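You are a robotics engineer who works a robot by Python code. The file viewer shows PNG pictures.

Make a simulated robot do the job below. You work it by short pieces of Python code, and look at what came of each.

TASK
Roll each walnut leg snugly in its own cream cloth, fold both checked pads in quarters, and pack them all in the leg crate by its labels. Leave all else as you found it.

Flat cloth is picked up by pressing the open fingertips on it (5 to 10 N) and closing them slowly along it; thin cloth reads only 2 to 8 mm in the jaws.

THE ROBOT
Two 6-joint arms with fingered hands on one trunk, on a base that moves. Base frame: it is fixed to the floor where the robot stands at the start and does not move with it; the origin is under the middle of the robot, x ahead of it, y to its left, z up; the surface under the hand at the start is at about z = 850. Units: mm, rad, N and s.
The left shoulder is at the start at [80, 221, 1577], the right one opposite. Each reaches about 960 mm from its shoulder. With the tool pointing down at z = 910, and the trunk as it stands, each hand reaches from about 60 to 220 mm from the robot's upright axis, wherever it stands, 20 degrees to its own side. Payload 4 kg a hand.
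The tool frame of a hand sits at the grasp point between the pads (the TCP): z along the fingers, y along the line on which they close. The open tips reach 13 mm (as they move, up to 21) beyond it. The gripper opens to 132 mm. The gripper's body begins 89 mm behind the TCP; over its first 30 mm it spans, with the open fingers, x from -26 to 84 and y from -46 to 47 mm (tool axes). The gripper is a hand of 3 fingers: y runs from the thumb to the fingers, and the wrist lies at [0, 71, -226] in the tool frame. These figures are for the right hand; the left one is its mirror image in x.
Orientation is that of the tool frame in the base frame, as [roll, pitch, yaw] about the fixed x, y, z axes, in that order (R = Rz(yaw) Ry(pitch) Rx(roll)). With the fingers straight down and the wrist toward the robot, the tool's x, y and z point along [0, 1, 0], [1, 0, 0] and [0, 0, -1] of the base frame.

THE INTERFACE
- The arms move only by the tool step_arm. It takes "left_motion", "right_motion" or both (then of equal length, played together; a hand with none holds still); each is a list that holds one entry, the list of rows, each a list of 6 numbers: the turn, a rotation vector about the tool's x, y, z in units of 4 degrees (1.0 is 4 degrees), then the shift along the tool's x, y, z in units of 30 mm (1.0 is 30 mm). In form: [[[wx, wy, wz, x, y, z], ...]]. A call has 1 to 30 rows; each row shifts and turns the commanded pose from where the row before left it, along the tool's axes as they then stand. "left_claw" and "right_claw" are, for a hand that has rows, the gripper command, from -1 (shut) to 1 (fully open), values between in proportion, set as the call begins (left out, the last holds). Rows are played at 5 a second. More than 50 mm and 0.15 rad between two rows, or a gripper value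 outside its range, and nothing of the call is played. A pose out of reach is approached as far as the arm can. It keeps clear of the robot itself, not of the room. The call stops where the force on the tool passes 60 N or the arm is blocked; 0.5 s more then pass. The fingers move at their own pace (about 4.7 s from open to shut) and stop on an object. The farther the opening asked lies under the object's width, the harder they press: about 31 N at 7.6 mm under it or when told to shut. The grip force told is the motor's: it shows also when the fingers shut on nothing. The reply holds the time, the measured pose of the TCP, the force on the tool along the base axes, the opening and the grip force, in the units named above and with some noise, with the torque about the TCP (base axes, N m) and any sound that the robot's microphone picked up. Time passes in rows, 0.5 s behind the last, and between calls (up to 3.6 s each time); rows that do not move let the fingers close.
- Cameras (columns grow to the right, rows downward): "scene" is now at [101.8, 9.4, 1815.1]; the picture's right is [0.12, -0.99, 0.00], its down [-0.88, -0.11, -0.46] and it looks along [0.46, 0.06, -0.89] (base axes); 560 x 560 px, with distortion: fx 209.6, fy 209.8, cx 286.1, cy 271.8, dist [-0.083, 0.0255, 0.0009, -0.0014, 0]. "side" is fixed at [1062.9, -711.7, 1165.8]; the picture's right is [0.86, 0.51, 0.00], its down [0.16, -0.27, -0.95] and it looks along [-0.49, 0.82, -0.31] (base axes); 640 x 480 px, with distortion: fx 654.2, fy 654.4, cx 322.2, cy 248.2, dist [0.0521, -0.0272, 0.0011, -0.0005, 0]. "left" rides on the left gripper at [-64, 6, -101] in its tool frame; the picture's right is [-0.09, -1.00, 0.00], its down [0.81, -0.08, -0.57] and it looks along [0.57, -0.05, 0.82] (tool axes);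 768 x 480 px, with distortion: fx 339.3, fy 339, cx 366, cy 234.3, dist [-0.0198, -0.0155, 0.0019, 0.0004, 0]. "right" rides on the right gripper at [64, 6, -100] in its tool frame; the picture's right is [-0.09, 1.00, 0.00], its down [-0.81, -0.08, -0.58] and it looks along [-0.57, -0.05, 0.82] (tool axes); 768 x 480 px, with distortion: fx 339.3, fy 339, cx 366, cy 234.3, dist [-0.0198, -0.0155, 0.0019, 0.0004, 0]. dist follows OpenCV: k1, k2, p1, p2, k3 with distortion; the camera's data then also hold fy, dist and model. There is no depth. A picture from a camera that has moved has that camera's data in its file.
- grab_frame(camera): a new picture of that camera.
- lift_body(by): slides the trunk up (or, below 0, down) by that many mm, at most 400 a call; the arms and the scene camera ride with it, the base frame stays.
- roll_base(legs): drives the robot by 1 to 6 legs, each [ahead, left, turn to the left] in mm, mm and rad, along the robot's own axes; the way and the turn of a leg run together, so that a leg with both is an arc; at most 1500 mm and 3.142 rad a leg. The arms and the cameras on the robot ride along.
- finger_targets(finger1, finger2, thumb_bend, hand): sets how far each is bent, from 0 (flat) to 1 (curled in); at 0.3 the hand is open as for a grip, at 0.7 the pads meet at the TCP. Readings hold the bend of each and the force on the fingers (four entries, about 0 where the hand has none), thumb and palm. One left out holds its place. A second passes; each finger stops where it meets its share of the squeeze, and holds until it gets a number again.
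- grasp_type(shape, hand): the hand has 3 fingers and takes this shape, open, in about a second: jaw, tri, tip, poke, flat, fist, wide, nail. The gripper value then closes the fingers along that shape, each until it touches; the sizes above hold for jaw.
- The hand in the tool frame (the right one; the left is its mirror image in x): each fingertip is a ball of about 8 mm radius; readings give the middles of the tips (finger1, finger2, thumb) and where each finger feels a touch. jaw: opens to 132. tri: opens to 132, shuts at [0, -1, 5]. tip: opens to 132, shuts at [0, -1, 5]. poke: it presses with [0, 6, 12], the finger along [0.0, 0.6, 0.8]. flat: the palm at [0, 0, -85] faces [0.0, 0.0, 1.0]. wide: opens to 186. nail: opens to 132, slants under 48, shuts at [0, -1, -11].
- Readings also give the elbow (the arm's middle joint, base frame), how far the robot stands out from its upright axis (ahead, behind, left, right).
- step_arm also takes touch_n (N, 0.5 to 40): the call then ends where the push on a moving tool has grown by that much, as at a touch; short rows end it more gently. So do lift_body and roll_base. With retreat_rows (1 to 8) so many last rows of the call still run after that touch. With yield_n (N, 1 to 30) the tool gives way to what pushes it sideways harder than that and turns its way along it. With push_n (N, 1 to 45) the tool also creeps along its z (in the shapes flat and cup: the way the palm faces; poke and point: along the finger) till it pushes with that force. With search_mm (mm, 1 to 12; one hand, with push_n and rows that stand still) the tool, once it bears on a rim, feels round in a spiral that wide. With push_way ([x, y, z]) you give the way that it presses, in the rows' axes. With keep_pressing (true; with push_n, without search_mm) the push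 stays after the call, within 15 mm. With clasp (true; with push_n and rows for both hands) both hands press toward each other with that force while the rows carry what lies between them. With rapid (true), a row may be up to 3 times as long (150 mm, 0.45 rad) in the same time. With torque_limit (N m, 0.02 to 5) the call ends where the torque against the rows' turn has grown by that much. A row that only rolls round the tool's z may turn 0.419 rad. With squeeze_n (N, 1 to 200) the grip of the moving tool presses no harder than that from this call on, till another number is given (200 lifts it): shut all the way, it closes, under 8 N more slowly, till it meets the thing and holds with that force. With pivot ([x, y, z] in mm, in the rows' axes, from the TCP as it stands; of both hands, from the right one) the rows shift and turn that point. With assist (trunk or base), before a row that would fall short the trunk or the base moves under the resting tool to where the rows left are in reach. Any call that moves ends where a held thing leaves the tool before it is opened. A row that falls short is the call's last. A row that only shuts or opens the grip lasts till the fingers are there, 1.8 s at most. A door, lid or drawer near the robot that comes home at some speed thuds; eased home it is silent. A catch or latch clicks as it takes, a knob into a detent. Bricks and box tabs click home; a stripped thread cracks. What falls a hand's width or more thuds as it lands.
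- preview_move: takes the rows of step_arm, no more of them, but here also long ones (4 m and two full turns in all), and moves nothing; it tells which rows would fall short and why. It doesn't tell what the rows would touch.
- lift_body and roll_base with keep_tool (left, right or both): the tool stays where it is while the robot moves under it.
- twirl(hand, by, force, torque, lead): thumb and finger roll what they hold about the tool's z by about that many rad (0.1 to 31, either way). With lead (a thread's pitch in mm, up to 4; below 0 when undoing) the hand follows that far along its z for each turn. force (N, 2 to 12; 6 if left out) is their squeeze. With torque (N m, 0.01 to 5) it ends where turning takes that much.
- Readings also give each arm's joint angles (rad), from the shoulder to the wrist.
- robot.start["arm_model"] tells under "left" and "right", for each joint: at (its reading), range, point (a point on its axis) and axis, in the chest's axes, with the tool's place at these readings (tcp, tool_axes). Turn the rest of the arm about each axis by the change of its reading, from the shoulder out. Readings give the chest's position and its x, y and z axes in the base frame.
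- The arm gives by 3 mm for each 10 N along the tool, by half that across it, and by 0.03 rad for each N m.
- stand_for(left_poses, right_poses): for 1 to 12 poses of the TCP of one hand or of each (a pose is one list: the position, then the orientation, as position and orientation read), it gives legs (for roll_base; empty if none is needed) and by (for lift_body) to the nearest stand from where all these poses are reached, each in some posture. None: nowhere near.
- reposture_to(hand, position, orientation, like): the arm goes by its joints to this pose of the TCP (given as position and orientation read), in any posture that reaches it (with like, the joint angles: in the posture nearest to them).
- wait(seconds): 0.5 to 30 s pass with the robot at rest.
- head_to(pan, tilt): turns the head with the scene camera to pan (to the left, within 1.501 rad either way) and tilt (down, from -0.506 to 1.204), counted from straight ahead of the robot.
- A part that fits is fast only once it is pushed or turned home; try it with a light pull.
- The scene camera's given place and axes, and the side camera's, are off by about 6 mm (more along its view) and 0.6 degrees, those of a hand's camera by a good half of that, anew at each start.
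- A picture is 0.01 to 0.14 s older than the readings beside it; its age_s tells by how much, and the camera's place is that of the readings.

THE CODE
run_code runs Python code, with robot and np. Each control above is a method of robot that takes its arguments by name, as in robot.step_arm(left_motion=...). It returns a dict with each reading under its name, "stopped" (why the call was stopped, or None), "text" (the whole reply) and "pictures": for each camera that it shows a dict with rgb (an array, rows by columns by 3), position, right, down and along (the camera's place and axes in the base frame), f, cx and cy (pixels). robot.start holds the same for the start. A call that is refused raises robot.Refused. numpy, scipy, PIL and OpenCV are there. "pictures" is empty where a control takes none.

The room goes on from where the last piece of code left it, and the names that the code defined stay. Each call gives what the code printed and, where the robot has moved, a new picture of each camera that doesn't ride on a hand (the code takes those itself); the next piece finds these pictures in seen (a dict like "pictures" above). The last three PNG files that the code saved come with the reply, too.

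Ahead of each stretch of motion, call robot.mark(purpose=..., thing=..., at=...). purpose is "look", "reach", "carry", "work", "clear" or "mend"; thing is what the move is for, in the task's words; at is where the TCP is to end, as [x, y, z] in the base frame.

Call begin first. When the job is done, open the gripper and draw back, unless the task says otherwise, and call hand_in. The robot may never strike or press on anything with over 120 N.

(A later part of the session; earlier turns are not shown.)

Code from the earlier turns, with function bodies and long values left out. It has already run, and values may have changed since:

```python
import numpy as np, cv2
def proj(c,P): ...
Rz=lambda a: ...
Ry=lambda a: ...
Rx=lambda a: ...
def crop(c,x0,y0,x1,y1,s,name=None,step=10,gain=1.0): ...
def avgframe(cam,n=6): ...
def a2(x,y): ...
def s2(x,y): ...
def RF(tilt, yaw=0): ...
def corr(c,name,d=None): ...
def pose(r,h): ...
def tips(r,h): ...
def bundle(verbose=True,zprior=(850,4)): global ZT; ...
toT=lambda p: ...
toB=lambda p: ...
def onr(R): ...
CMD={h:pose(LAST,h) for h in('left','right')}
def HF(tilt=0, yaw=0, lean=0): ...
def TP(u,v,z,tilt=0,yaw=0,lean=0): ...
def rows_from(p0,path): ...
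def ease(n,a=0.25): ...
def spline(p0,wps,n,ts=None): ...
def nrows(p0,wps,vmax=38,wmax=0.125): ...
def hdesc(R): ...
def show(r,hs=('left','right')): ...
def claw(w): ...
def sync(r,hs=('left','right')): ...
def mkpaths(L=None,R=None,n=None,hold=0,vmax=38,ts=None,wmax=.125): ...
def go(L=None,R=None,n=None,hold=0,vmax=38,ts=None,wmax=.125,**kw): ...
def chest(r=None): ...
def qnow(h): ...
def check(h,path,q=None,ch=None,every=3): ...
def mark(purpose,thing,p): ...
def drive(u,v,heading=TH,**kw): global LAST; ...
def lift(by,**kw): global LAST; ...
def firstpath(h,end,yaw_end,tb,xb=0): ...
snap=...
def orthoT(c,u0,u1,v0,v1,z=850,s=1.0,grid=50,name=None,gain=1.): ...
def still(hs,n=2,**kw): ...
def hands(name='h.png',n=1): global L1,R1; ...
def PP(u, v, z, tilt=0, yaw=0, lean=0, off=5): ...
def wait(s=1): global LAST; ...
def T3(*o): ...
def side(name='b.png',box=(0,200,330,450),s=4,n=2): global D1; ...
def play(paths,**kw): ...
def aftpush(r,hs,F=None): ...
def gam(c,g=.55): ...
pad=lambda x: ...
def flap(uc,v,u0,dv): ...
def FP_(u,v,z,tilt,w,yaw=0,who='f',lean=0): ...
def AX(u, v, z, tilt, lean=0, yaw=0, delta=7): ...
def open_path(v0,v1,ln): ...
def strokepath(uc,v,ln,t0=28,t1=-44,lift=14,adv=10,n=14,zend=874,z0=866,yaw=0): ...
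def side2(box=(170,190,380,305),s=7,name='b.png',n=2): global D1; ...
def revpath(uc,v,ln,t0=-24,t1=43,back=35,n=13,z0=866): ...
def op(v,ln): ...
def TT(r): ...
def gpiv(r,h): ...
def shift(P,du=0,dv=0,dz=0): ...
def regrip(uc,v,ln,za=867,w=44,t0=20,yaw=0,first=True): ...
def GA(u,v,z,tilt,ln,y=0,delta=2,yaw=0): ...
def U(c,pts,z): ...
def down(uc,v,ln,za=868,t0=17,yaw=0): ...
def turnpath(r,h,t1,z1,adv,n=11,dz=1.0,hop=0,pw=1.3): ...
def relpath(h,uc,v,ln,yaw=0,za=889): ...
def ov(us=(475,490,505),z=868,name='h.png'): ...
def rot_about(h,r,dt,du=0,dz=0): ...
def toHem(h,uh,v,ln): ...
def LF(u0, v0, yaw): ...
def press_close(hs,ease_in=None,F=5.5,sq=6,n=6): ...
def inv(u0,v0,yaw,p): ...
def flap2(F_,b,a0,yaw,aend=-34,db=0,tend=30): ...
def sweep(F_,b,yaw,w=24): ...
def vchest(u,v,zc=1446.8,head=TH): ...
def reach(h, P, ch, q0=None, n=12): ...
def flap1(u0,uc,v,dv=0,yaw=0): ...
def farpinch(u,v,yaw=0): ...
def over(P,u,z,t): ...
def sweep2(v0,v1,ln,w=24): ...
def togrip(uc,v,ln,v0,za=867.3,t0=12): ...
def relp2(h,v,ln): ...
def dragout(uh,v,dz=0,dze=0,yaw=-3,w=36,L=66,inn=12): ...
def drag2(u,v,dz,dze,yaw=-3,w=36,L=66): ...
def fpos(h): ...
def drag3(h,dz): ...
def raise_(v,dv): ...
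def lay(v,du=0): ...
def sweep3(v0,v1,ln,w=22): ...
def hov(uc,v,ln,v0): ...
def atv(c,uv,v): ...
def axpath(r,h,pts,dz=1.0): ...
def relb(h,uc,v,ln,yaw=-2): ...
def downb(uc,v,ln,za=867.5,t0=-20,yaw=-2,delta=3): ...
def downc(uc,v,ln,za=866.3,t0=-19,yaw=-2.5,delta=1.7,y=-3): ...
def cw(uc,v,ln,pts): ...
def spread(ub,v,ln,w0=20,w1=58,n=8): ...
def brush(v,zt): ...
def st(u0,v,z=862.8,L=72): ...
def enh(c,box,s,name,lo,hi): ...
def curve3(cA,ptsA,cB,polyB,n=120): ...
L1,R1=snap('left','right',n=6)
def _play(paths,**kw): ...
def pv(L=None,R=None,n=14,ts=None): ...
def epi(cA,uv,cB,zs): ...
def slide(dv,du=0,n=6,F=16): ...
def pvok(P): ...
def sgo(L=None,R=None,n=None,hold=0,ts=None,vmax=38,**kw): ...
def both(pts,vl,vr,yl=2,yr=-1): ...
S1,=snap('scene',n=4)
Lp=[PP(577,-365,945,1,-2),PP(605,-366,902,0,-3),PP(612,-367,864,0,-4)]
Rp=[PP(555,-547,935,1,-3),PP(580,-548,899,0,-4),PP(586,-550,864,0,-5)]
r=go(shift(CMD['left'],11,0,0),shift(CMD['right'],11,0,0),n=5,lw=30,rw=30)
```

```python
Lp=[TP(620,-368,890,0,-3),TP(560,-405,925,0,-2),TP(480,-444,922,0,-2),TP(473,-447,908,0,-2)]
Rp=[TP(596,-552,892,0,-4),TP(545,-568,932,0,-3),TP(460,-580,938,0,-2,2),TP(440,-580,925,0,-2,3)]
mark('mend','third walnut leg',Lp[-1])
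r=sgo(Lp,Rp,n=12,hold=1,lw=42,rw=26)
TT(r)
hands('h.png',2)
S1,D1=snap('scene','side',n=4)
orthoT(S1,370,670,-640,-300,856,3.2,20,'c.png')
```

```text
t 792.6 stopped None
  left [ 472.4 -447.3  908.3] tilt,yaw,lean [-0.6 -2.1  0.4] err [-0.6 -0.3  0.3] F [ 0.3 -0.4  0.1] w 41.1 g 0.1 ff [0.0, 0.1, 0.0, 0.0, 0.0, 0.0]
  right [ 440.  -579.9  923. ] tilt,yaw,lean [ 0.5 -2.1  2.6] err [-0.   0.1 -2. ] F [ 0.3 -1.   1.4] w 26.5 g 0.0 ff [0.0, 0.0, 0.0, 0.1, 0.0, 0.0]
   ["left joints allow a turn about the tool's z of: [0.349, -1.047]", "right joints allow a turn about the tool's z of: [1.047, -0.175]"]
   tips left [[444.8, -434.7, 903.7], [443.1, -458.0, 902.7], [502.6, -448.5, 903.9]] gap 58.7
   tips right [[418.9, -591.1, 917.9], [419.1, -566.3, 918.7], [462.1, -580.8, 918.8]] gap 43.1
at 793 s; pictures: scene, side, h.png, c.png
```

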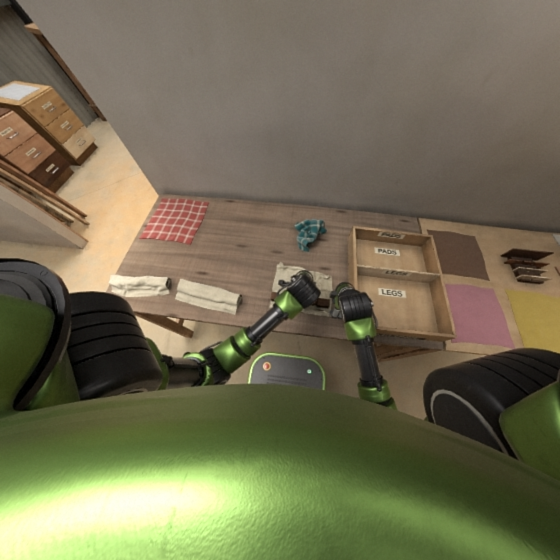

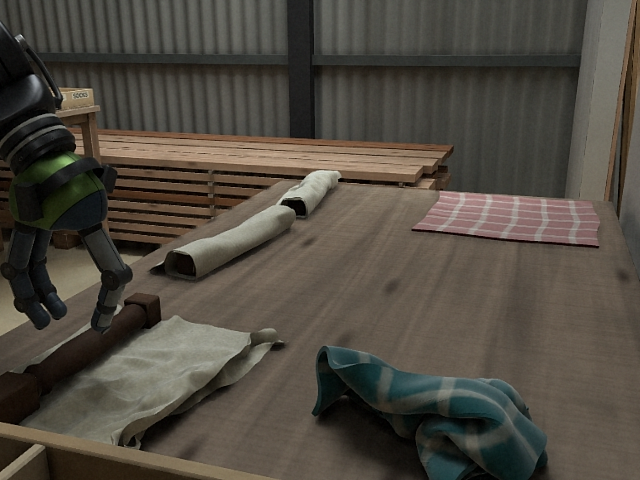

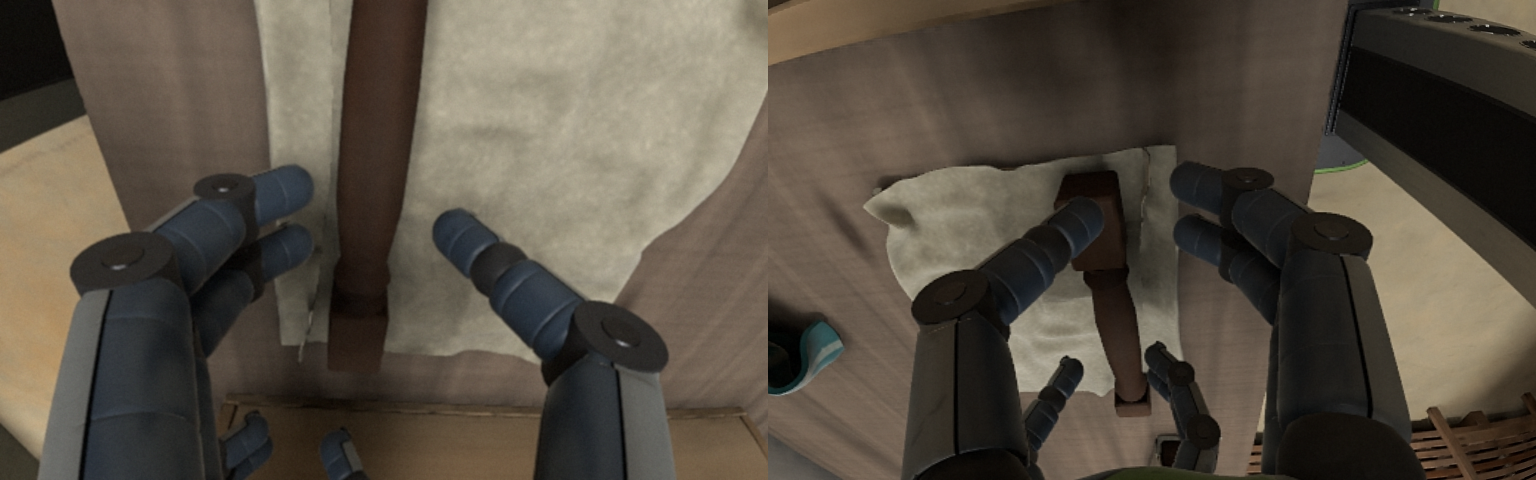

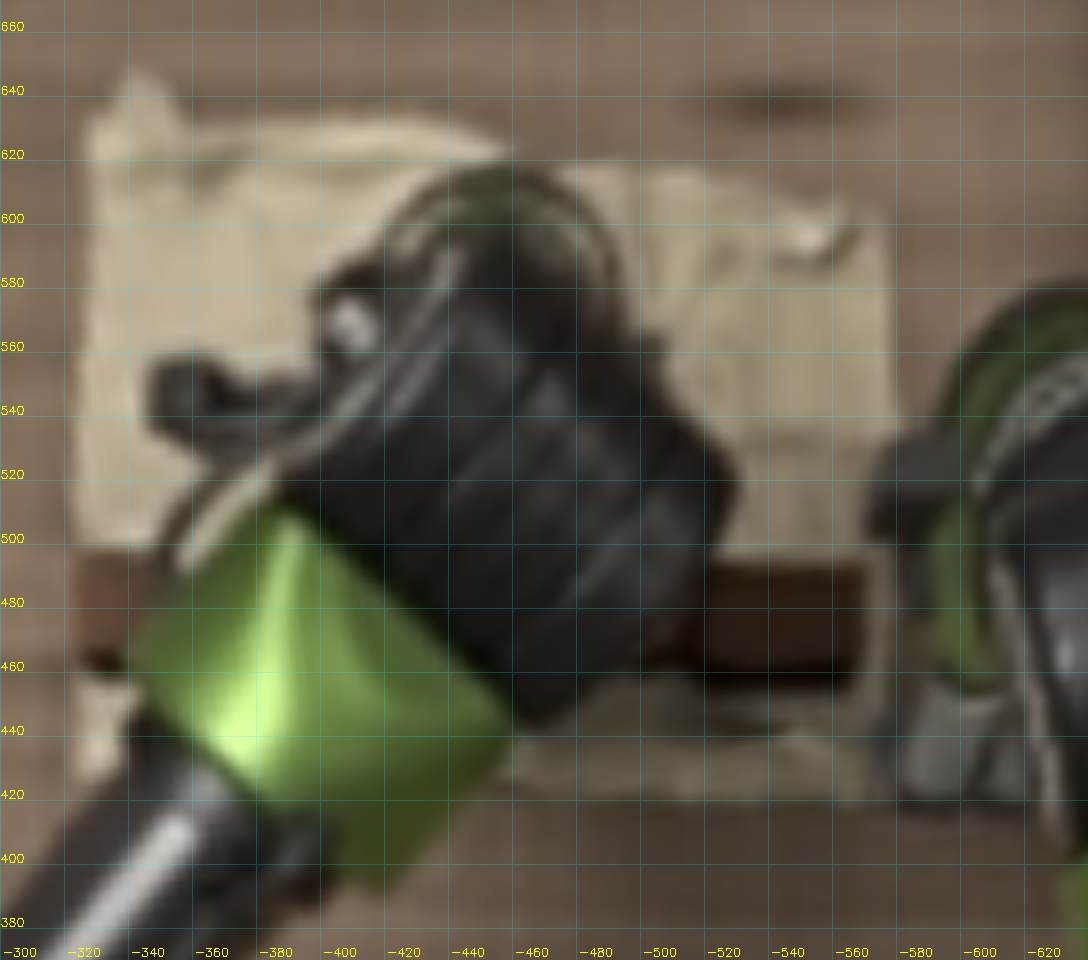

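```python
crop(gam(L1,0.6),260,220,420,390,6,'a.png')
crop(gam(R1,0.55),320,130,440,320,5.5,'b.png')
print('axis',U(L1,[((353+428)/2,2),((344+416)/2,100),((337+402)/2,200),((335+388)/2,265)],867))
print('end',U(L1,[(328,370),(379,370)],883))
print('lip corner',T3((L1,(301,361)),(R1,(378,148))))
print('hem',U(L1,[(331,2),(331,100),(327,200),(319,260)],857),'fold',U(L1,[(255,2),(267,100),(280,300),(282,343)],853))
```

```text
axis [[474.7, -380.9, 867.0], [473.9, -413.2, 867.0], [472.8, -457.6, 867.0], [471.2, -496.5, 867.0]]
end [[455.1, -566.2, 883.0], [485.7, -563.9, 883.0]]
lip corner (array([ 435.3, -583. ,  866. ]), array([0.1, 0.1]))
hem [[453.7, -382.1, 857.0], [453.9, -416.7, 857.0], [452.2, -464.4, 857.0], [447.6, -502.7, 857.0]] fold [[424.7, -383.5, 853.0], [426.0, -419.2, 853.0], [422.1, -539.8, 853.0], [420.0, -582.0, 853.0]]
at 793 s; pictures: a.png, b.png
```

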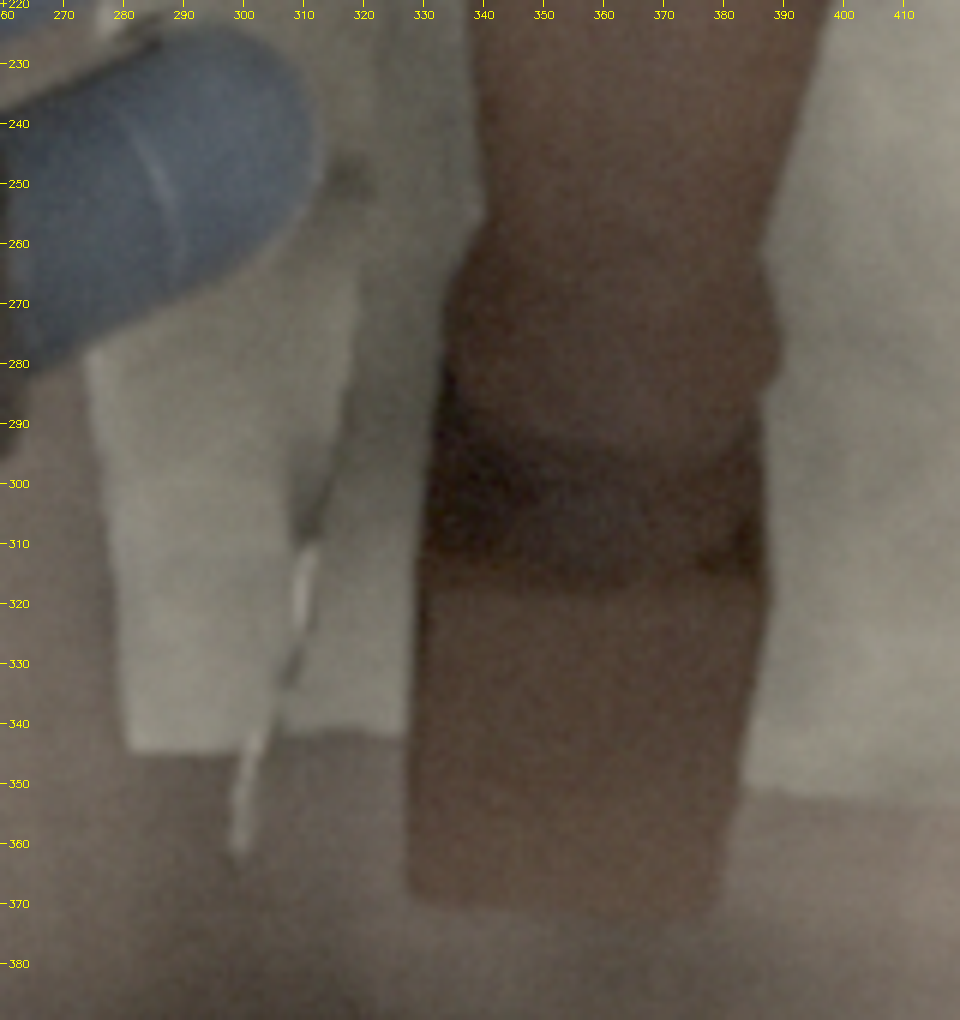

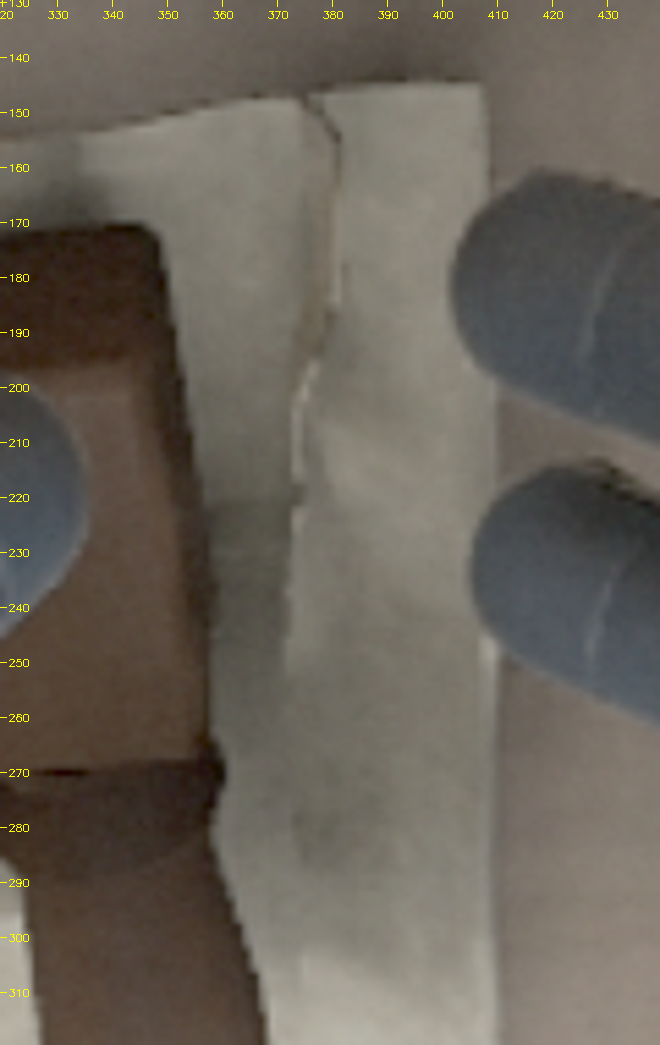

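```python
G=TP(473,-447,873,0,-1.8)
mark('mend','third walnut leg',G)
r=sgo(G,None,n=5)
r=play({'left':[CMD['left']]*4},lw=0,squeeze_n=14); TT(r)
E=TP(495,-452.5,873.3,0,-1.5)
mark('carry','third walnut leg',E)
r=sgo([TP(476,-448,882,0,-1.8),TP(491,-451.5,883,0,-1.6),E],None,n=7); TT(r)
hands('h.png',2)
```

```text
t 794.1 stopped None
  left [ 472.4 -446.8  872.9] tilt,yaw,lean [-0.6 -2.1  0.4] err [-0.6  0.2 -0.1] F [ 1.  -0.6  0. ] w 41.1 g 0.1 ff [0.0, 0.0, 0.1, 0.0, 0.0, 0.0]
   ["left joints allow a turn about the tool's z of: [0.524, -1.222]"]
t 795.8 stopped None
  left [ 472.3 -447.3  872.7] tilt,yaw,lean [-0.6 -2.1  0.4] err [-0.7 -0.3 -0.3] F [ 0.4 -0.1 -0.2] w 27.3 g 14.2 ff [6.1, 6.8, 0.0, 0.1, 12.4, 0.0]
   ['left_mean force: [0.82, -0.15, 0.02]', 'left_touch: [[-11.7, 15.6, 5.6], [11.4, 15.1, 5.6], [0.1, -16.1, 5.0]]', 'right_mean force: [0.36, -0.91, 1.24]', "left joints allow a turn about the tool's z of: [0.524, -1.222]"]
   tips left [[451.7, -434.4, 868.3], [450.7, -457.9, 867.7], [494.7, -447.4, 869.0]] gap 43.5
   tips right [[418.8, -591.1, 917.7], [419.0, -566.3, 918.5], [462.0, -580.7, 918.5]] gap 43.1
t 797.6 stopped None
  left [ 494.6 -452.9  873.2] tilt,yaw,lean [-0.7 -1.6  0.4] err [-0.4 -0.4 -0.1] F [ 0.4 -0.7 -1.1] w 27.0 g 13.9 ff [5.8, 6.8, 0.1, 0.1, 12.1, 0.0]
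   ['left_touch: [[-11.7, 14.5, 6.5], [11.4, 14.3, 5.6], [-0.8, -15.9, 4.8]]', "left joints allow a turn about the tool's z of: [0.349, -1.222]"]
   tips left [[473.9, -440.2, 868.8], [473.1, -463.7, 868.3], [515.4, -453.7, 869.8]] gap 42.0
   tips right [[418.8, -590.7, 918.1], [419.0, -565.9, 918.9], [462.0, -580.3, 918.9]] gap 43.1
at 798 s; pictures: scene, side, h.png
```

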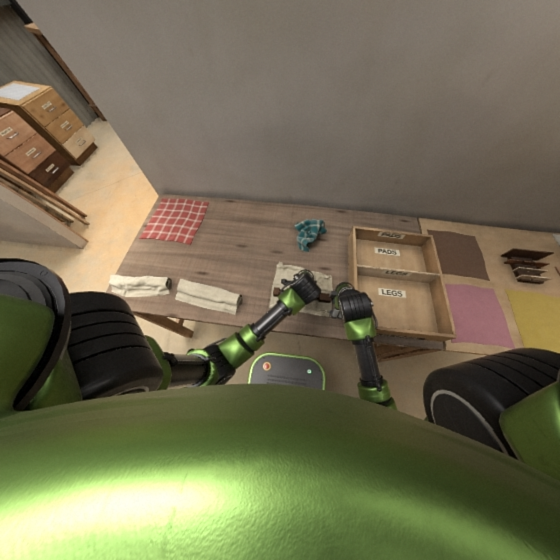

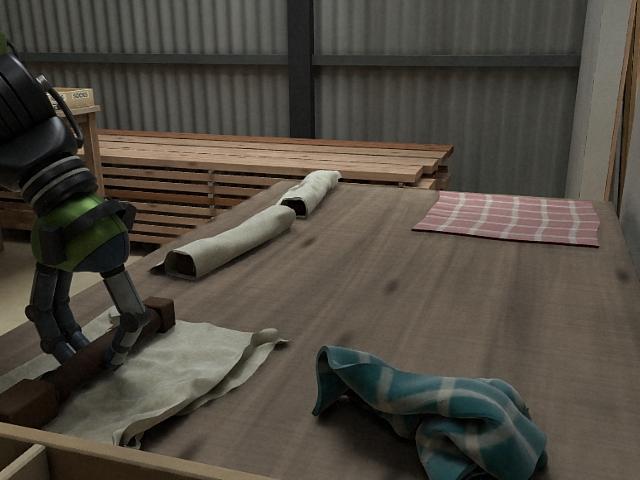

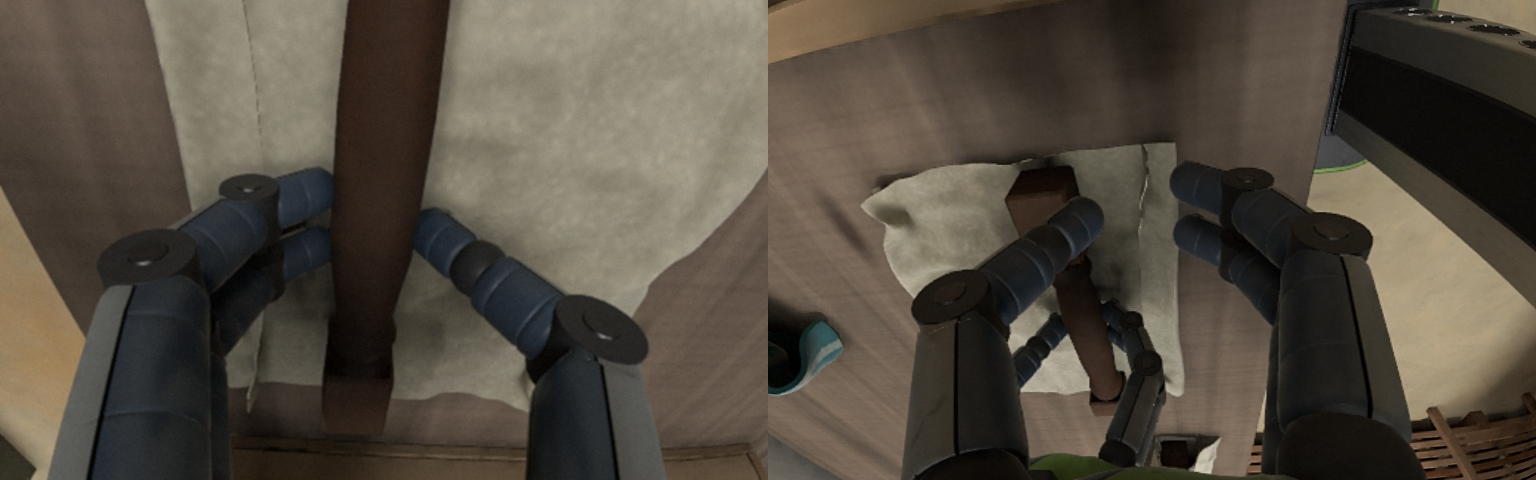

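```python
Lp=[TP(499,-452,883,0,-1.5),TP(519,-450,886,0,-1.5)]
RG=FP_(428.5,-556,863.5,-4,11,-3,'f',0)
Rp=[shift(RG,0,-10,30),shift(RG,0,0,8)]
mark('reach','third cream cloth',RG)
r=sgo(Lp,Rp,n=8,hold=1,rw=11)
TT(r)
hands('h.png',2)
crop(gam(R1,0.55),270,90,470,300,4.5,'b.png')
```

```text
t 799.6 stopped None
  left [ 518.2 -450.6  885.8] tilt,yaw,lean [-0.7 -1.7  0.4] err [-0.8 -0.6 -0.2] F [ 0.6 -0.1 -1.1] w 27.0 g 14.0 ff [5.6, 6.6, 0.0, 0.1, 11.8, 0.1]
  right [ 443.  -557.1  873.3] tilt,yaw,lean [-3.4 -3.  -0.3] err [ 0.7 -0.3 -1.7] F [ 0.3 -0.3  1.4] w 10.4 g 0.0 ff [0.0, 0.1, 0.0, 0.1, 0.1, 0.0]
   ['left_touch: [[-11.3, 15.8, 5.5], [11.2, 15.0, 5.6], [-0.6, -15.9, 5.2]]', "left joints allow a turn about the tool's z of: [0.349, -1.222]", "right joints allow a turn about the tool's z of: [0.524, -0.175]"]
   tips left [[497.5, -437.8, 881.4], [498.2, -461.9, 880.7], [539.6, -451.9, 882.4]] gap 41.8
   tips right [[428.4, -568.6, 868.5], [430.1, -544.3, 868.2], [457.6, -558.0, 868.3]] gap 28.3
at 800 s; pictures: scene, side, h.png, b.png
```

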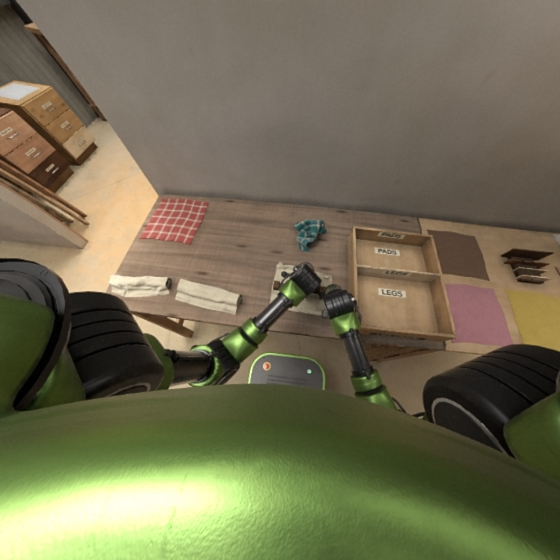

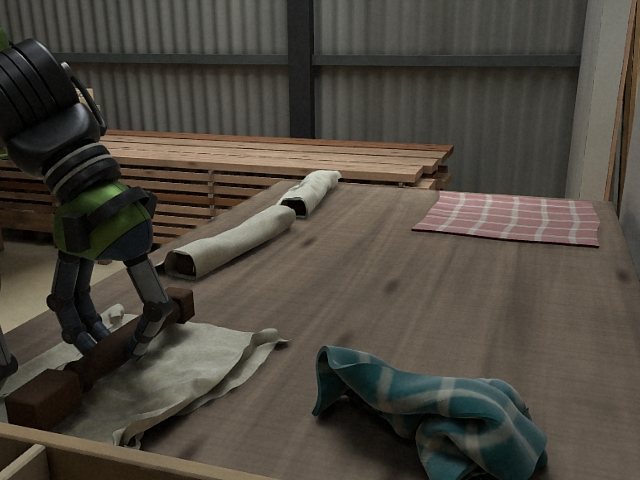

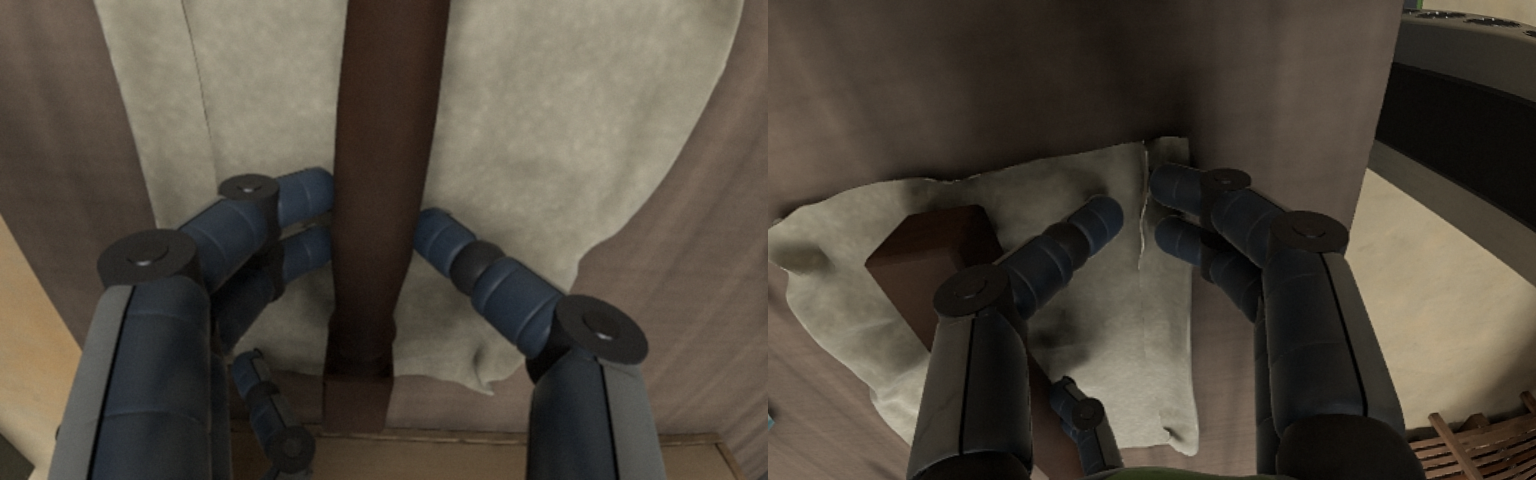

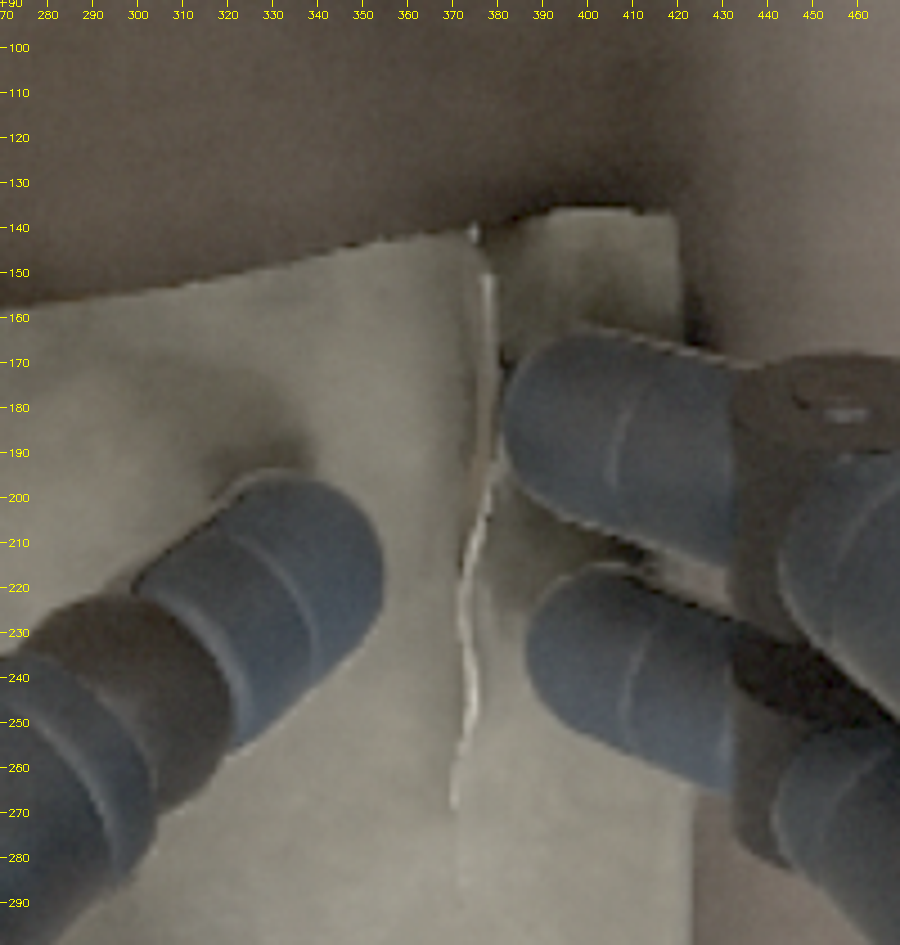

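```python
RG=shift(CMD['right'],-3.5,0,-6.8)
mark('work','third cream cloth',RG)
r=go(None,RG,n=3); TT(r)
r=play({'right':[CMD['right']]*6},rw=0,squeeze_n=10); TT(r)
hands('h.png',2)
crop(gam(R1,0.55),270,90,470,300,4.5,'b.png')
```

```text
t 801.1 stopped None
  right [ 439.4 -556.7  866.3] tilt,yaw,lean [-3.5 -3.  -0.3] err [ 0.6  0.1 -1.9] F [ 0.6 -0.4  0.7] w 10.4 g 0.0 ff [0.0, 0.0, 0.0, 0.0, 0.1, 0.0]
   ['left_touch: [[-11.4, 14.4, 5.1], [11.3, 14.8, 5.8], [0.6, -16.0, 4.5]]', "right joints allow a turn about the tool's z of: [0.524, -0.175]"]
   tips left [[497.6, -437.9, 881.4], [498.3, -462.0, 880.7], [539.7, -451.8, 882.4]] gap 41.8
   tips right [[424.8, -568.2, 861.5], [426.5, -543.9, 861.3], [454.0, -557.6, 861.3]] gap 28.3
t 803.3 stopped None
  right [ 439.3 -556.2  866.8] tilt,yaw,lean [-3.5 -3.  -0.3] err [ 0.5  0.5 -1.4] F [ 0.5 -0.3  1.4] w 0.0 g 10.1 ff [0.0, 0.0, 0.0, 0.0, 0.0, 0.1]
   ['left_mean force: [0.6, -0.21, -1.26]', 'left_touch: [[-11.7, 15.4, 6.4], [11.0, 15.5, 5.9], [0.5, -16.0, 4.6]]', 'right_mean force: [0.7, -0.25, 1.11]', "right joints allow a turn about the tool's z of: [0.524, -0.175]"]
   tips left [[497.7, -437.9, 881.4], [498.4, -462.0, 880.7], [539.8, -451.9, 882.4]] gap 41.8
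   tips right [[433.5, -567.7, 861.3], [435.6, -543.6, 860.5], [444.5, -556.2, 861.0]] gap 9.9
at 803 s; pictures: scene, side, h.png, b.png
```

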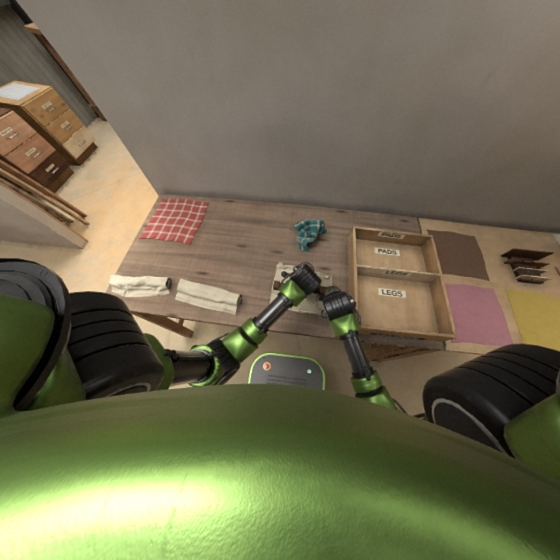

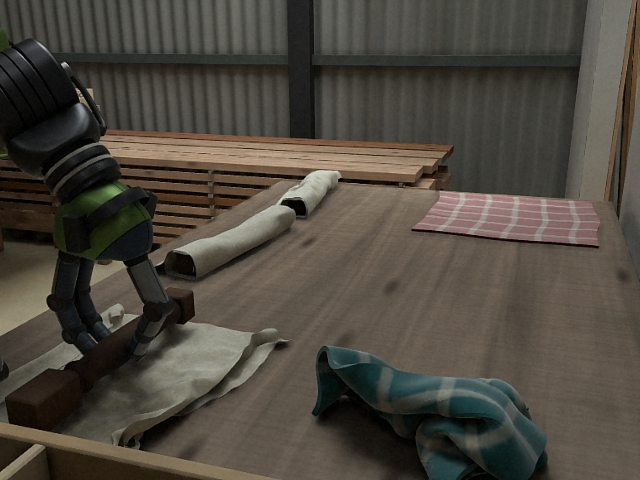

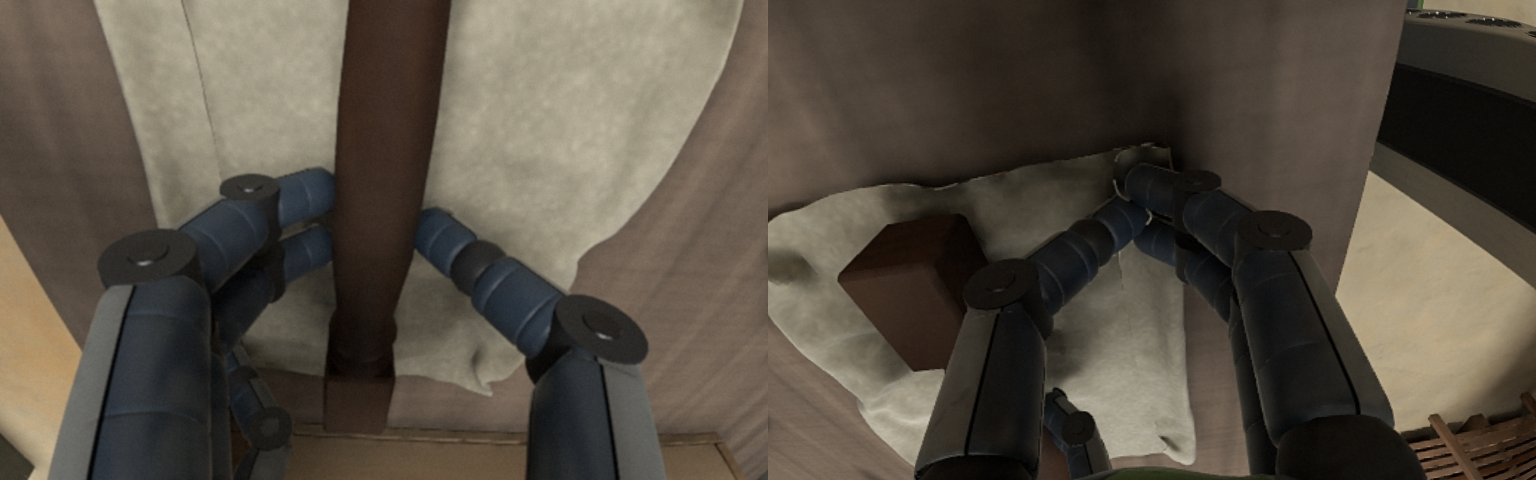

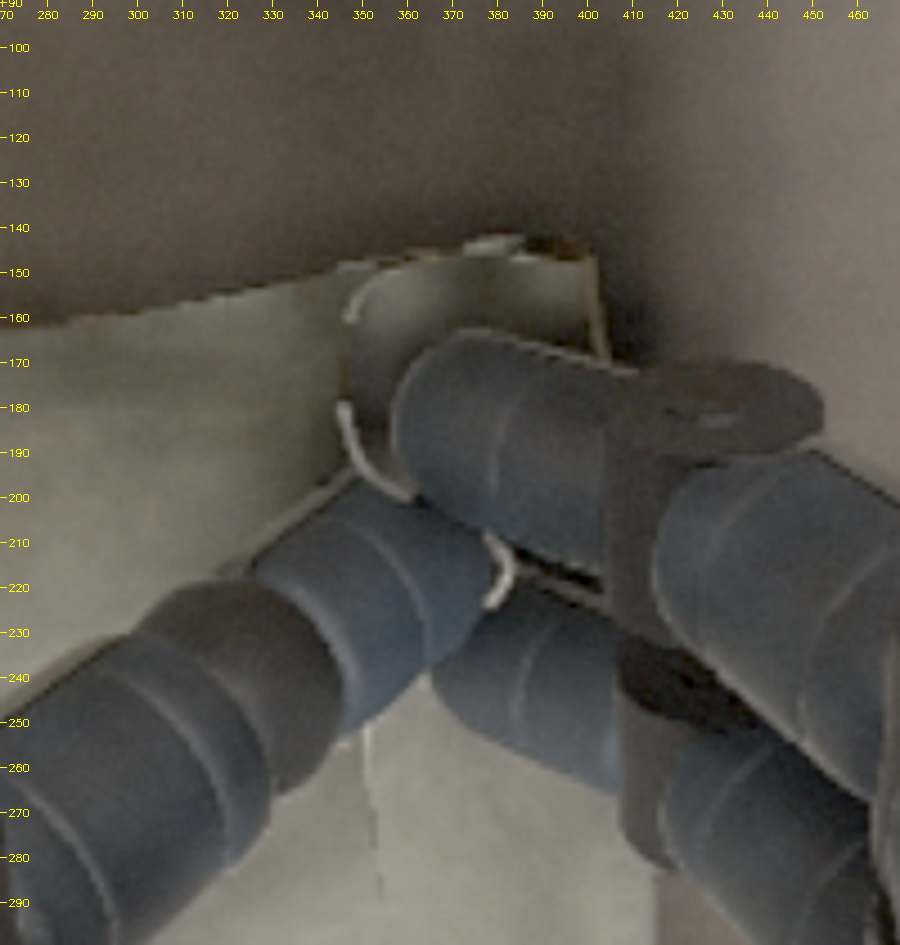

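```python
print('fold',U(L1,[(97,2),(125,100),(157,220)],853),U(R1,[(403,160),(417,300),(423,400)],853))
print('hem',U(L1,[(186,2),(207,100),(220,170)],856))
print('right edge',U(R1,[(250,163),(180,186),(100,186)],853),'left edge',U(R1,[(330,449),(250,447)],853))
```

```text
fold [[423.7, -388.5, 853.0], [424.4, -420.3, 853.0], [422.4, -473.4, 853.0]] [[423.4, -571.8, 853.0], [422.7, -494.6, 853.0], [424.5, -397.8, 853.0]]
hem [[455.3, -387.8, 856.0], [456.9, -417.9, 856.0], [457.1, -445.2, 856.0]]
right edge [[480.8, -580.6, 853.0], [510.6, -576.3, 853.0], [540.9, -582.0, 853.0]] left edge [[500.2, -343.8, 853.0], [558.1, -362.6, 853.0]]
at 803 s; pictures: none, as the robot has not moved
```

```python
E=TP(493,-452.5,873.2,0,-1)
mark('carry','third walnut leg',E)
r=sgo([TP(503,-451.5,884,0,-1.3),TP(494,-452.5,879,0,-1),E],[PP(436,-556,868,0,-3),PP(427,-556,878,4,-2),PP(418,-555,883,8,-2)],n=7)
H=TP(430,-372,912,4,0)
mark('reach','third cream cloth',H)
pl=[E]*3+spline(E,[TP(492,-451,897,0,-1),TP(470,-415,918,2,0),H],10)+[H]
r=play({'left':pl},lw=40)
TT(r)
hands('h.png',2)
D1,=snap('side',n=3)
crop(gam(D1,0.7),0,270,200,420,5.5,'b.png')
```

```text
t 805.1 stopped None
  left [ 492.4 -452.9  873.2] tilt,yaw,lean [-0.6 -1.1  0.4] err [-0.6 -0.4  0. ] F [ 1.  -0.9 -1.1] w 26.8 g 14.0 ff [5.5, 6.7, 0.0, 0.0, 11.9, 0.0]
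  right [ 417.6 -554.9  886.5] tilt,yaw,lean [ 8.3 -2.1 -0.5] err [ 0.3  0.1 -1.5] F [ 0.5 -0.9  0.5] w 0.0 g 9.8 ff [0.0, 0.0, 0.1, 0.0, 0.0, 0.1]
   ['left_touch: [[-12.3, 15.0, 5.7], [11.1, 14.2, 6.0], [0.3, -15.5, 4.4]]', "left joints allow a turn about the tool's z of: [0.524, -1.222]", "right joints allow a turn about the tool's z of: [0.873, -0.349]"]
t 809.0 stopped None
  left [ 429.2 -372.4  913.3] tilt,yaw,lean [ 3.6 -0.1  0.5] err [-0.8 -0.4  1.3] F [ 0.8 -0.1  0. ] w 39.5 g 0.0 ff [0.0, 0.0, 0.1, 0.0, 0.1, 0.0]
   ["left joints allow a turn about the tool's z of: [0.349, -1.047]"]
   tips left [[402.3, -360.6, 906.6], [402.0, -384.3, 905.3], [458.3, -372.9, 910.5]] gap 56.3
   tips right [[412.7, -566.3, 880.1], [414.6, -542.2, 879.4], [423.4, -554.6, 881.9]] gap 9.9
at 809 s; pictures: scene, side, h.png, b.png
```

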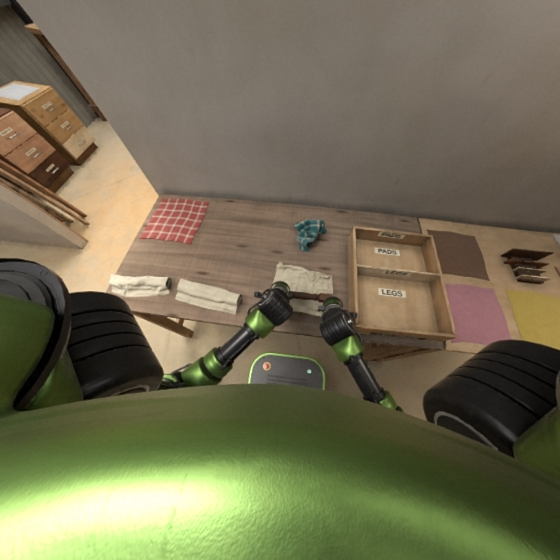

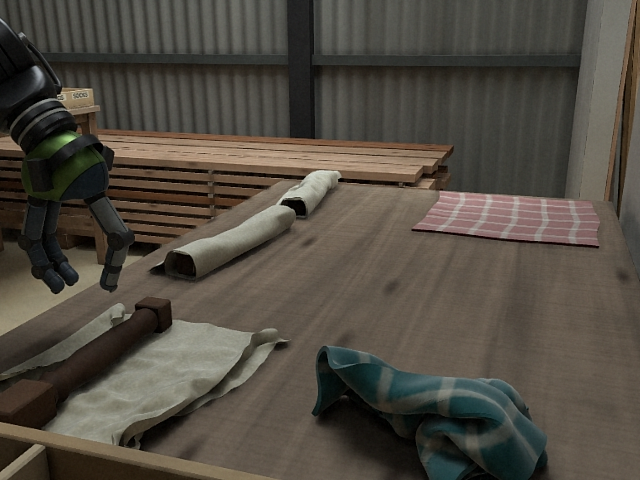

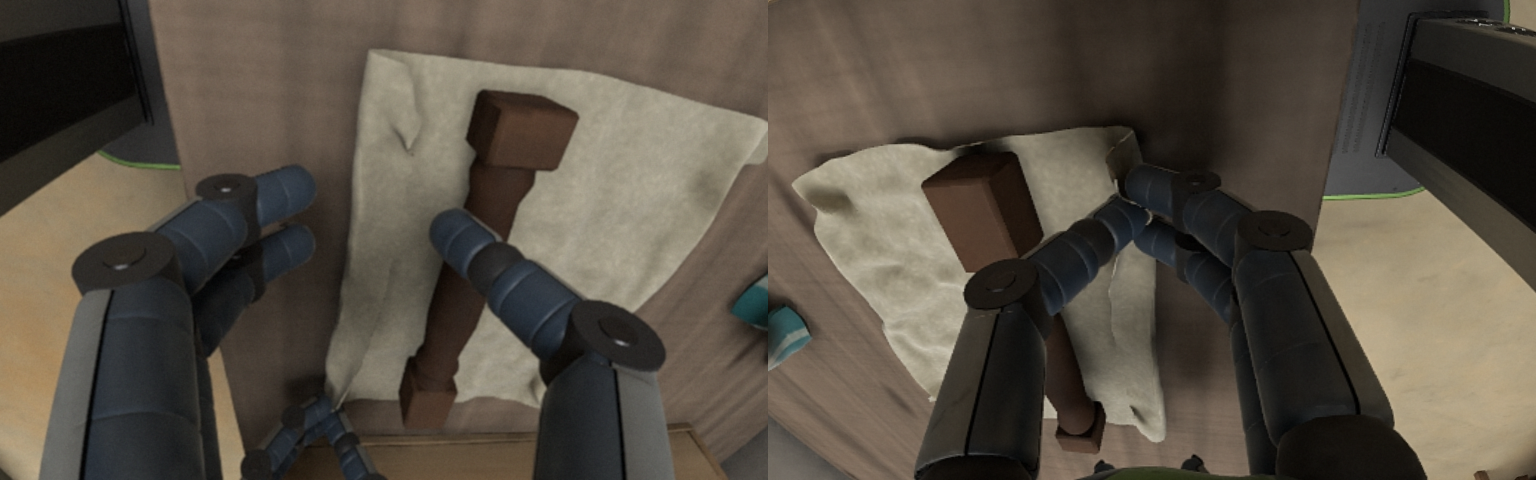

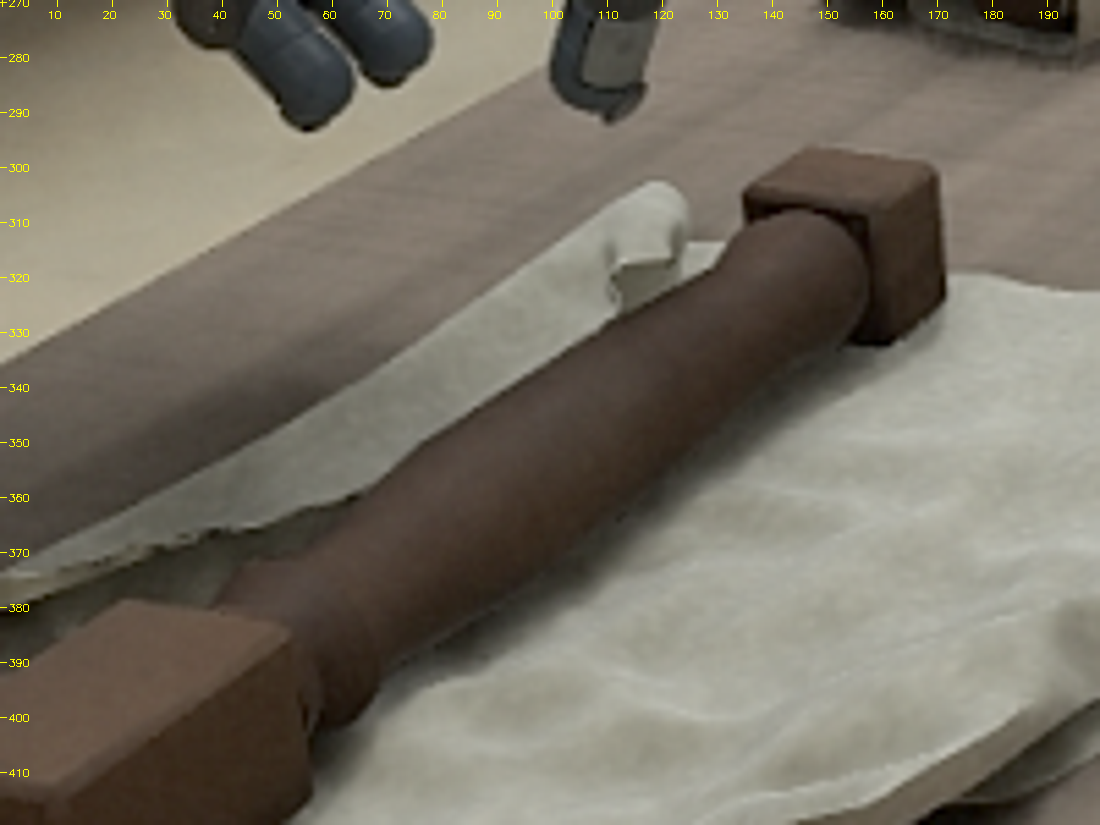

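```python
L1,R1=snap('left','right',n=5)
c=dict(L1); im=L1['rgb'].astype(float); c['rgb']=np.clip((im-90)*2.6,0,255).astype(np.uint8)
crop(c,300,30,480,430,2.9,'a.png')
c=dict(R1); im=R1['rgb'].astype(float); c['rgb']=np.clip((im-70)*2.4,0,255).astype(np.uint8)
crop(c,290,190,430,460,4.2,'b.png')
```

```text
at 809 s; pictures: a.png, b.png
```

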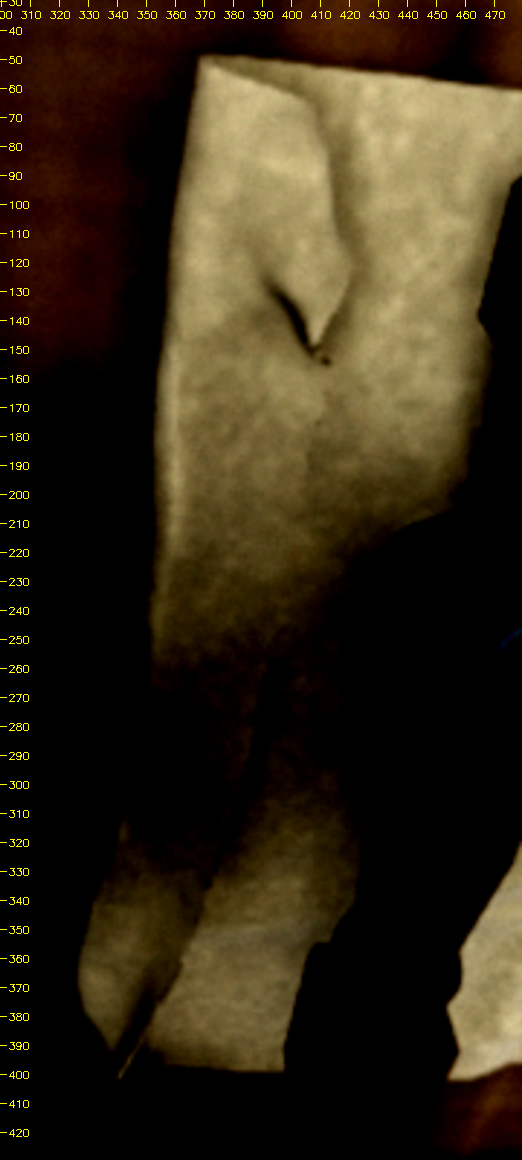

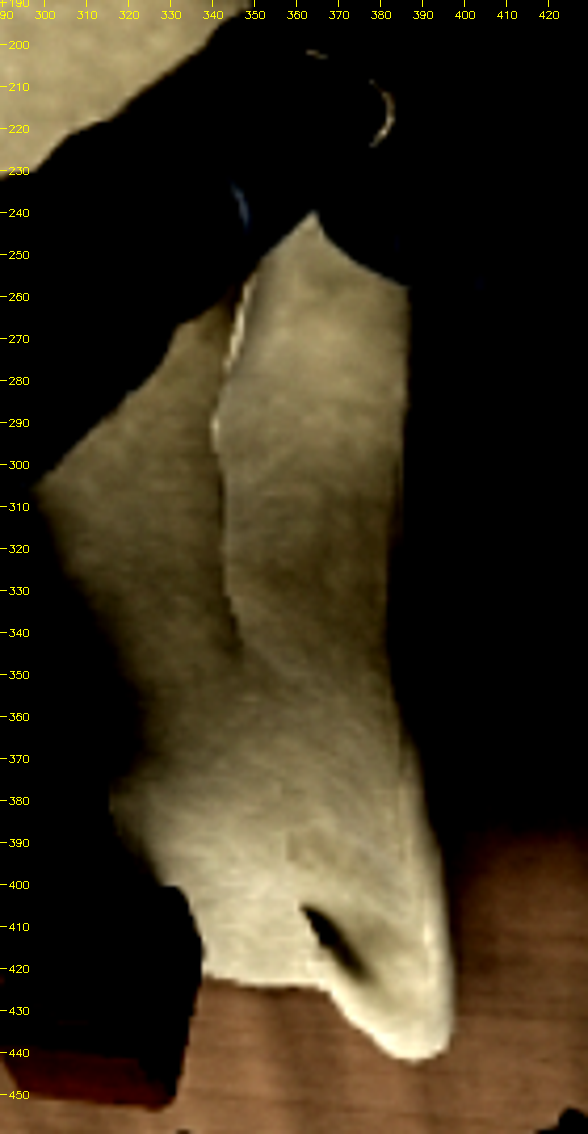

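```python
for uv in [(352,380),(362,358),(370,338),(377,318),(385,285),(392,255),(405,205)]:
    print(uv,[(U(L1,[uv],z)[0], np.round(proj(D1,toB(U(L1,[uv],z)[0])),0).tolist()[0]) for z in (856,864,872)])
for uv in [(346,270),(341,292),(343,315),(346,340)]:
    print('R',uv,[(U(R1,[uv],z)[0], np.round(proj(D1,toB(U(R1,[uv],z)[0])),0).tolist()[0]) for z in (856,864,872,880)])
print('leg',U(L1,[(495,103),(577,114),(558,168),(483,162)],883),U(R1,[(922-768,183),(992-768,178)],883))
```

```text
(352, 380) [([437.8, -551.4, 856.0], [-35.0, 414.0]), ([436.6, -538.7, 864.0], [-25.0, 398.0]), ([435.4, -526.0, 872.0], [-17.0, 382.0])]
(362, 358) [([443.1, -523.3, 856.0], [-4.0, 398.0]), ([441.6, -512.1, 864.0], [3.0, 384.0]), ([440.2, -500.9, 872.0], [10.0, 369.0])]
(370, 338) [([446.7, -500.6, 856.0], [18.0, 386.0]), ([445.0, -490.5, 864.0], [24.0, 373.0]), ([443.4, -480.5, 872.0], [29.0, 360.0])]
(377, 318) [([449.2, -480.0, 856.0], [37.0, 376.0]), ([447.5, -471.0, 864.0], [41.0, 363.0]), ([445.7, -462.1, 872.0], [45.0, 351.0])]
(385, 285) [([450.8, -450.1, 856.0], [60.0, 361.0]), ([448.9, -442.7, 864.0], [62.0, 350.0]), ([447.0, -435.3, 872.0], [64.0, 339.0])]
(392, 255) [([451.8, -426.6, 856.0], [76.0, 351.0]), ([449.9, -420.4, 864.0], [78.0, 341.0]), ([448.0, -414.2, 872.0], [79.0, 331.0])]
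(405, 205) [([454.0, -393.2, 856.0], [99.0, 337.0]), ([452.0, -388.7, 864.0], [99.0, 328.0]), ([449.9, -384.3, 872.0], [99.0, 319.0])]
R (346, 270) [([441.2, -502.8, 856.0], [12.0, 386.0]), ([438.4, -509.7, 864.0], [2.0, 382.0]), ([435.7, -516.6, 872.0], [-8.0, 377.0]), ([432.9, -523.5, 880.0], [-18.0, 372.0])]
R (341, 292) [([447.0, -485.9, 856.0], [30.0, 378.0]), ([443.9, -493.8, 864.0], [20.0, 374.0]), ([440.8, -501.7, 872.0], [9.0, 370.0]), ([437.7, -509.6, 880.0], [-1.0, 366.0])]
R (343, 315) [([449.2, -466.3, 856.0], [47.0, 369.0]), ([445.9, -475.3, 864.0], [36.0, 365.0]), ([442.7, -484.4, 872.0], [25.0, 361.0]), ([439.5, -493.4, 880.0], [14.0, 358.0])]
R (346, 340) [([451.3, -442.2, 856.0], [66.0, 358.0]), ([447.9, -452.7, 864.0], [54.0, 355.0]), ([444.6, -463.1, 872.0], [43.0, 352.0]), ([441.2, -473.6, 880.0], [31.0, 348.0])]
leg [[473.7, -333.1, 883.0], [507.5, -334.0, 883.0], [509.2, -356.4, 883.0], [475.9, -356.3, 883.0]] [[505.9, -573.3, 883.0], [473.3, -573.4, 883.0]]
at 809 s; pictures: none, as the robot has not moved
```

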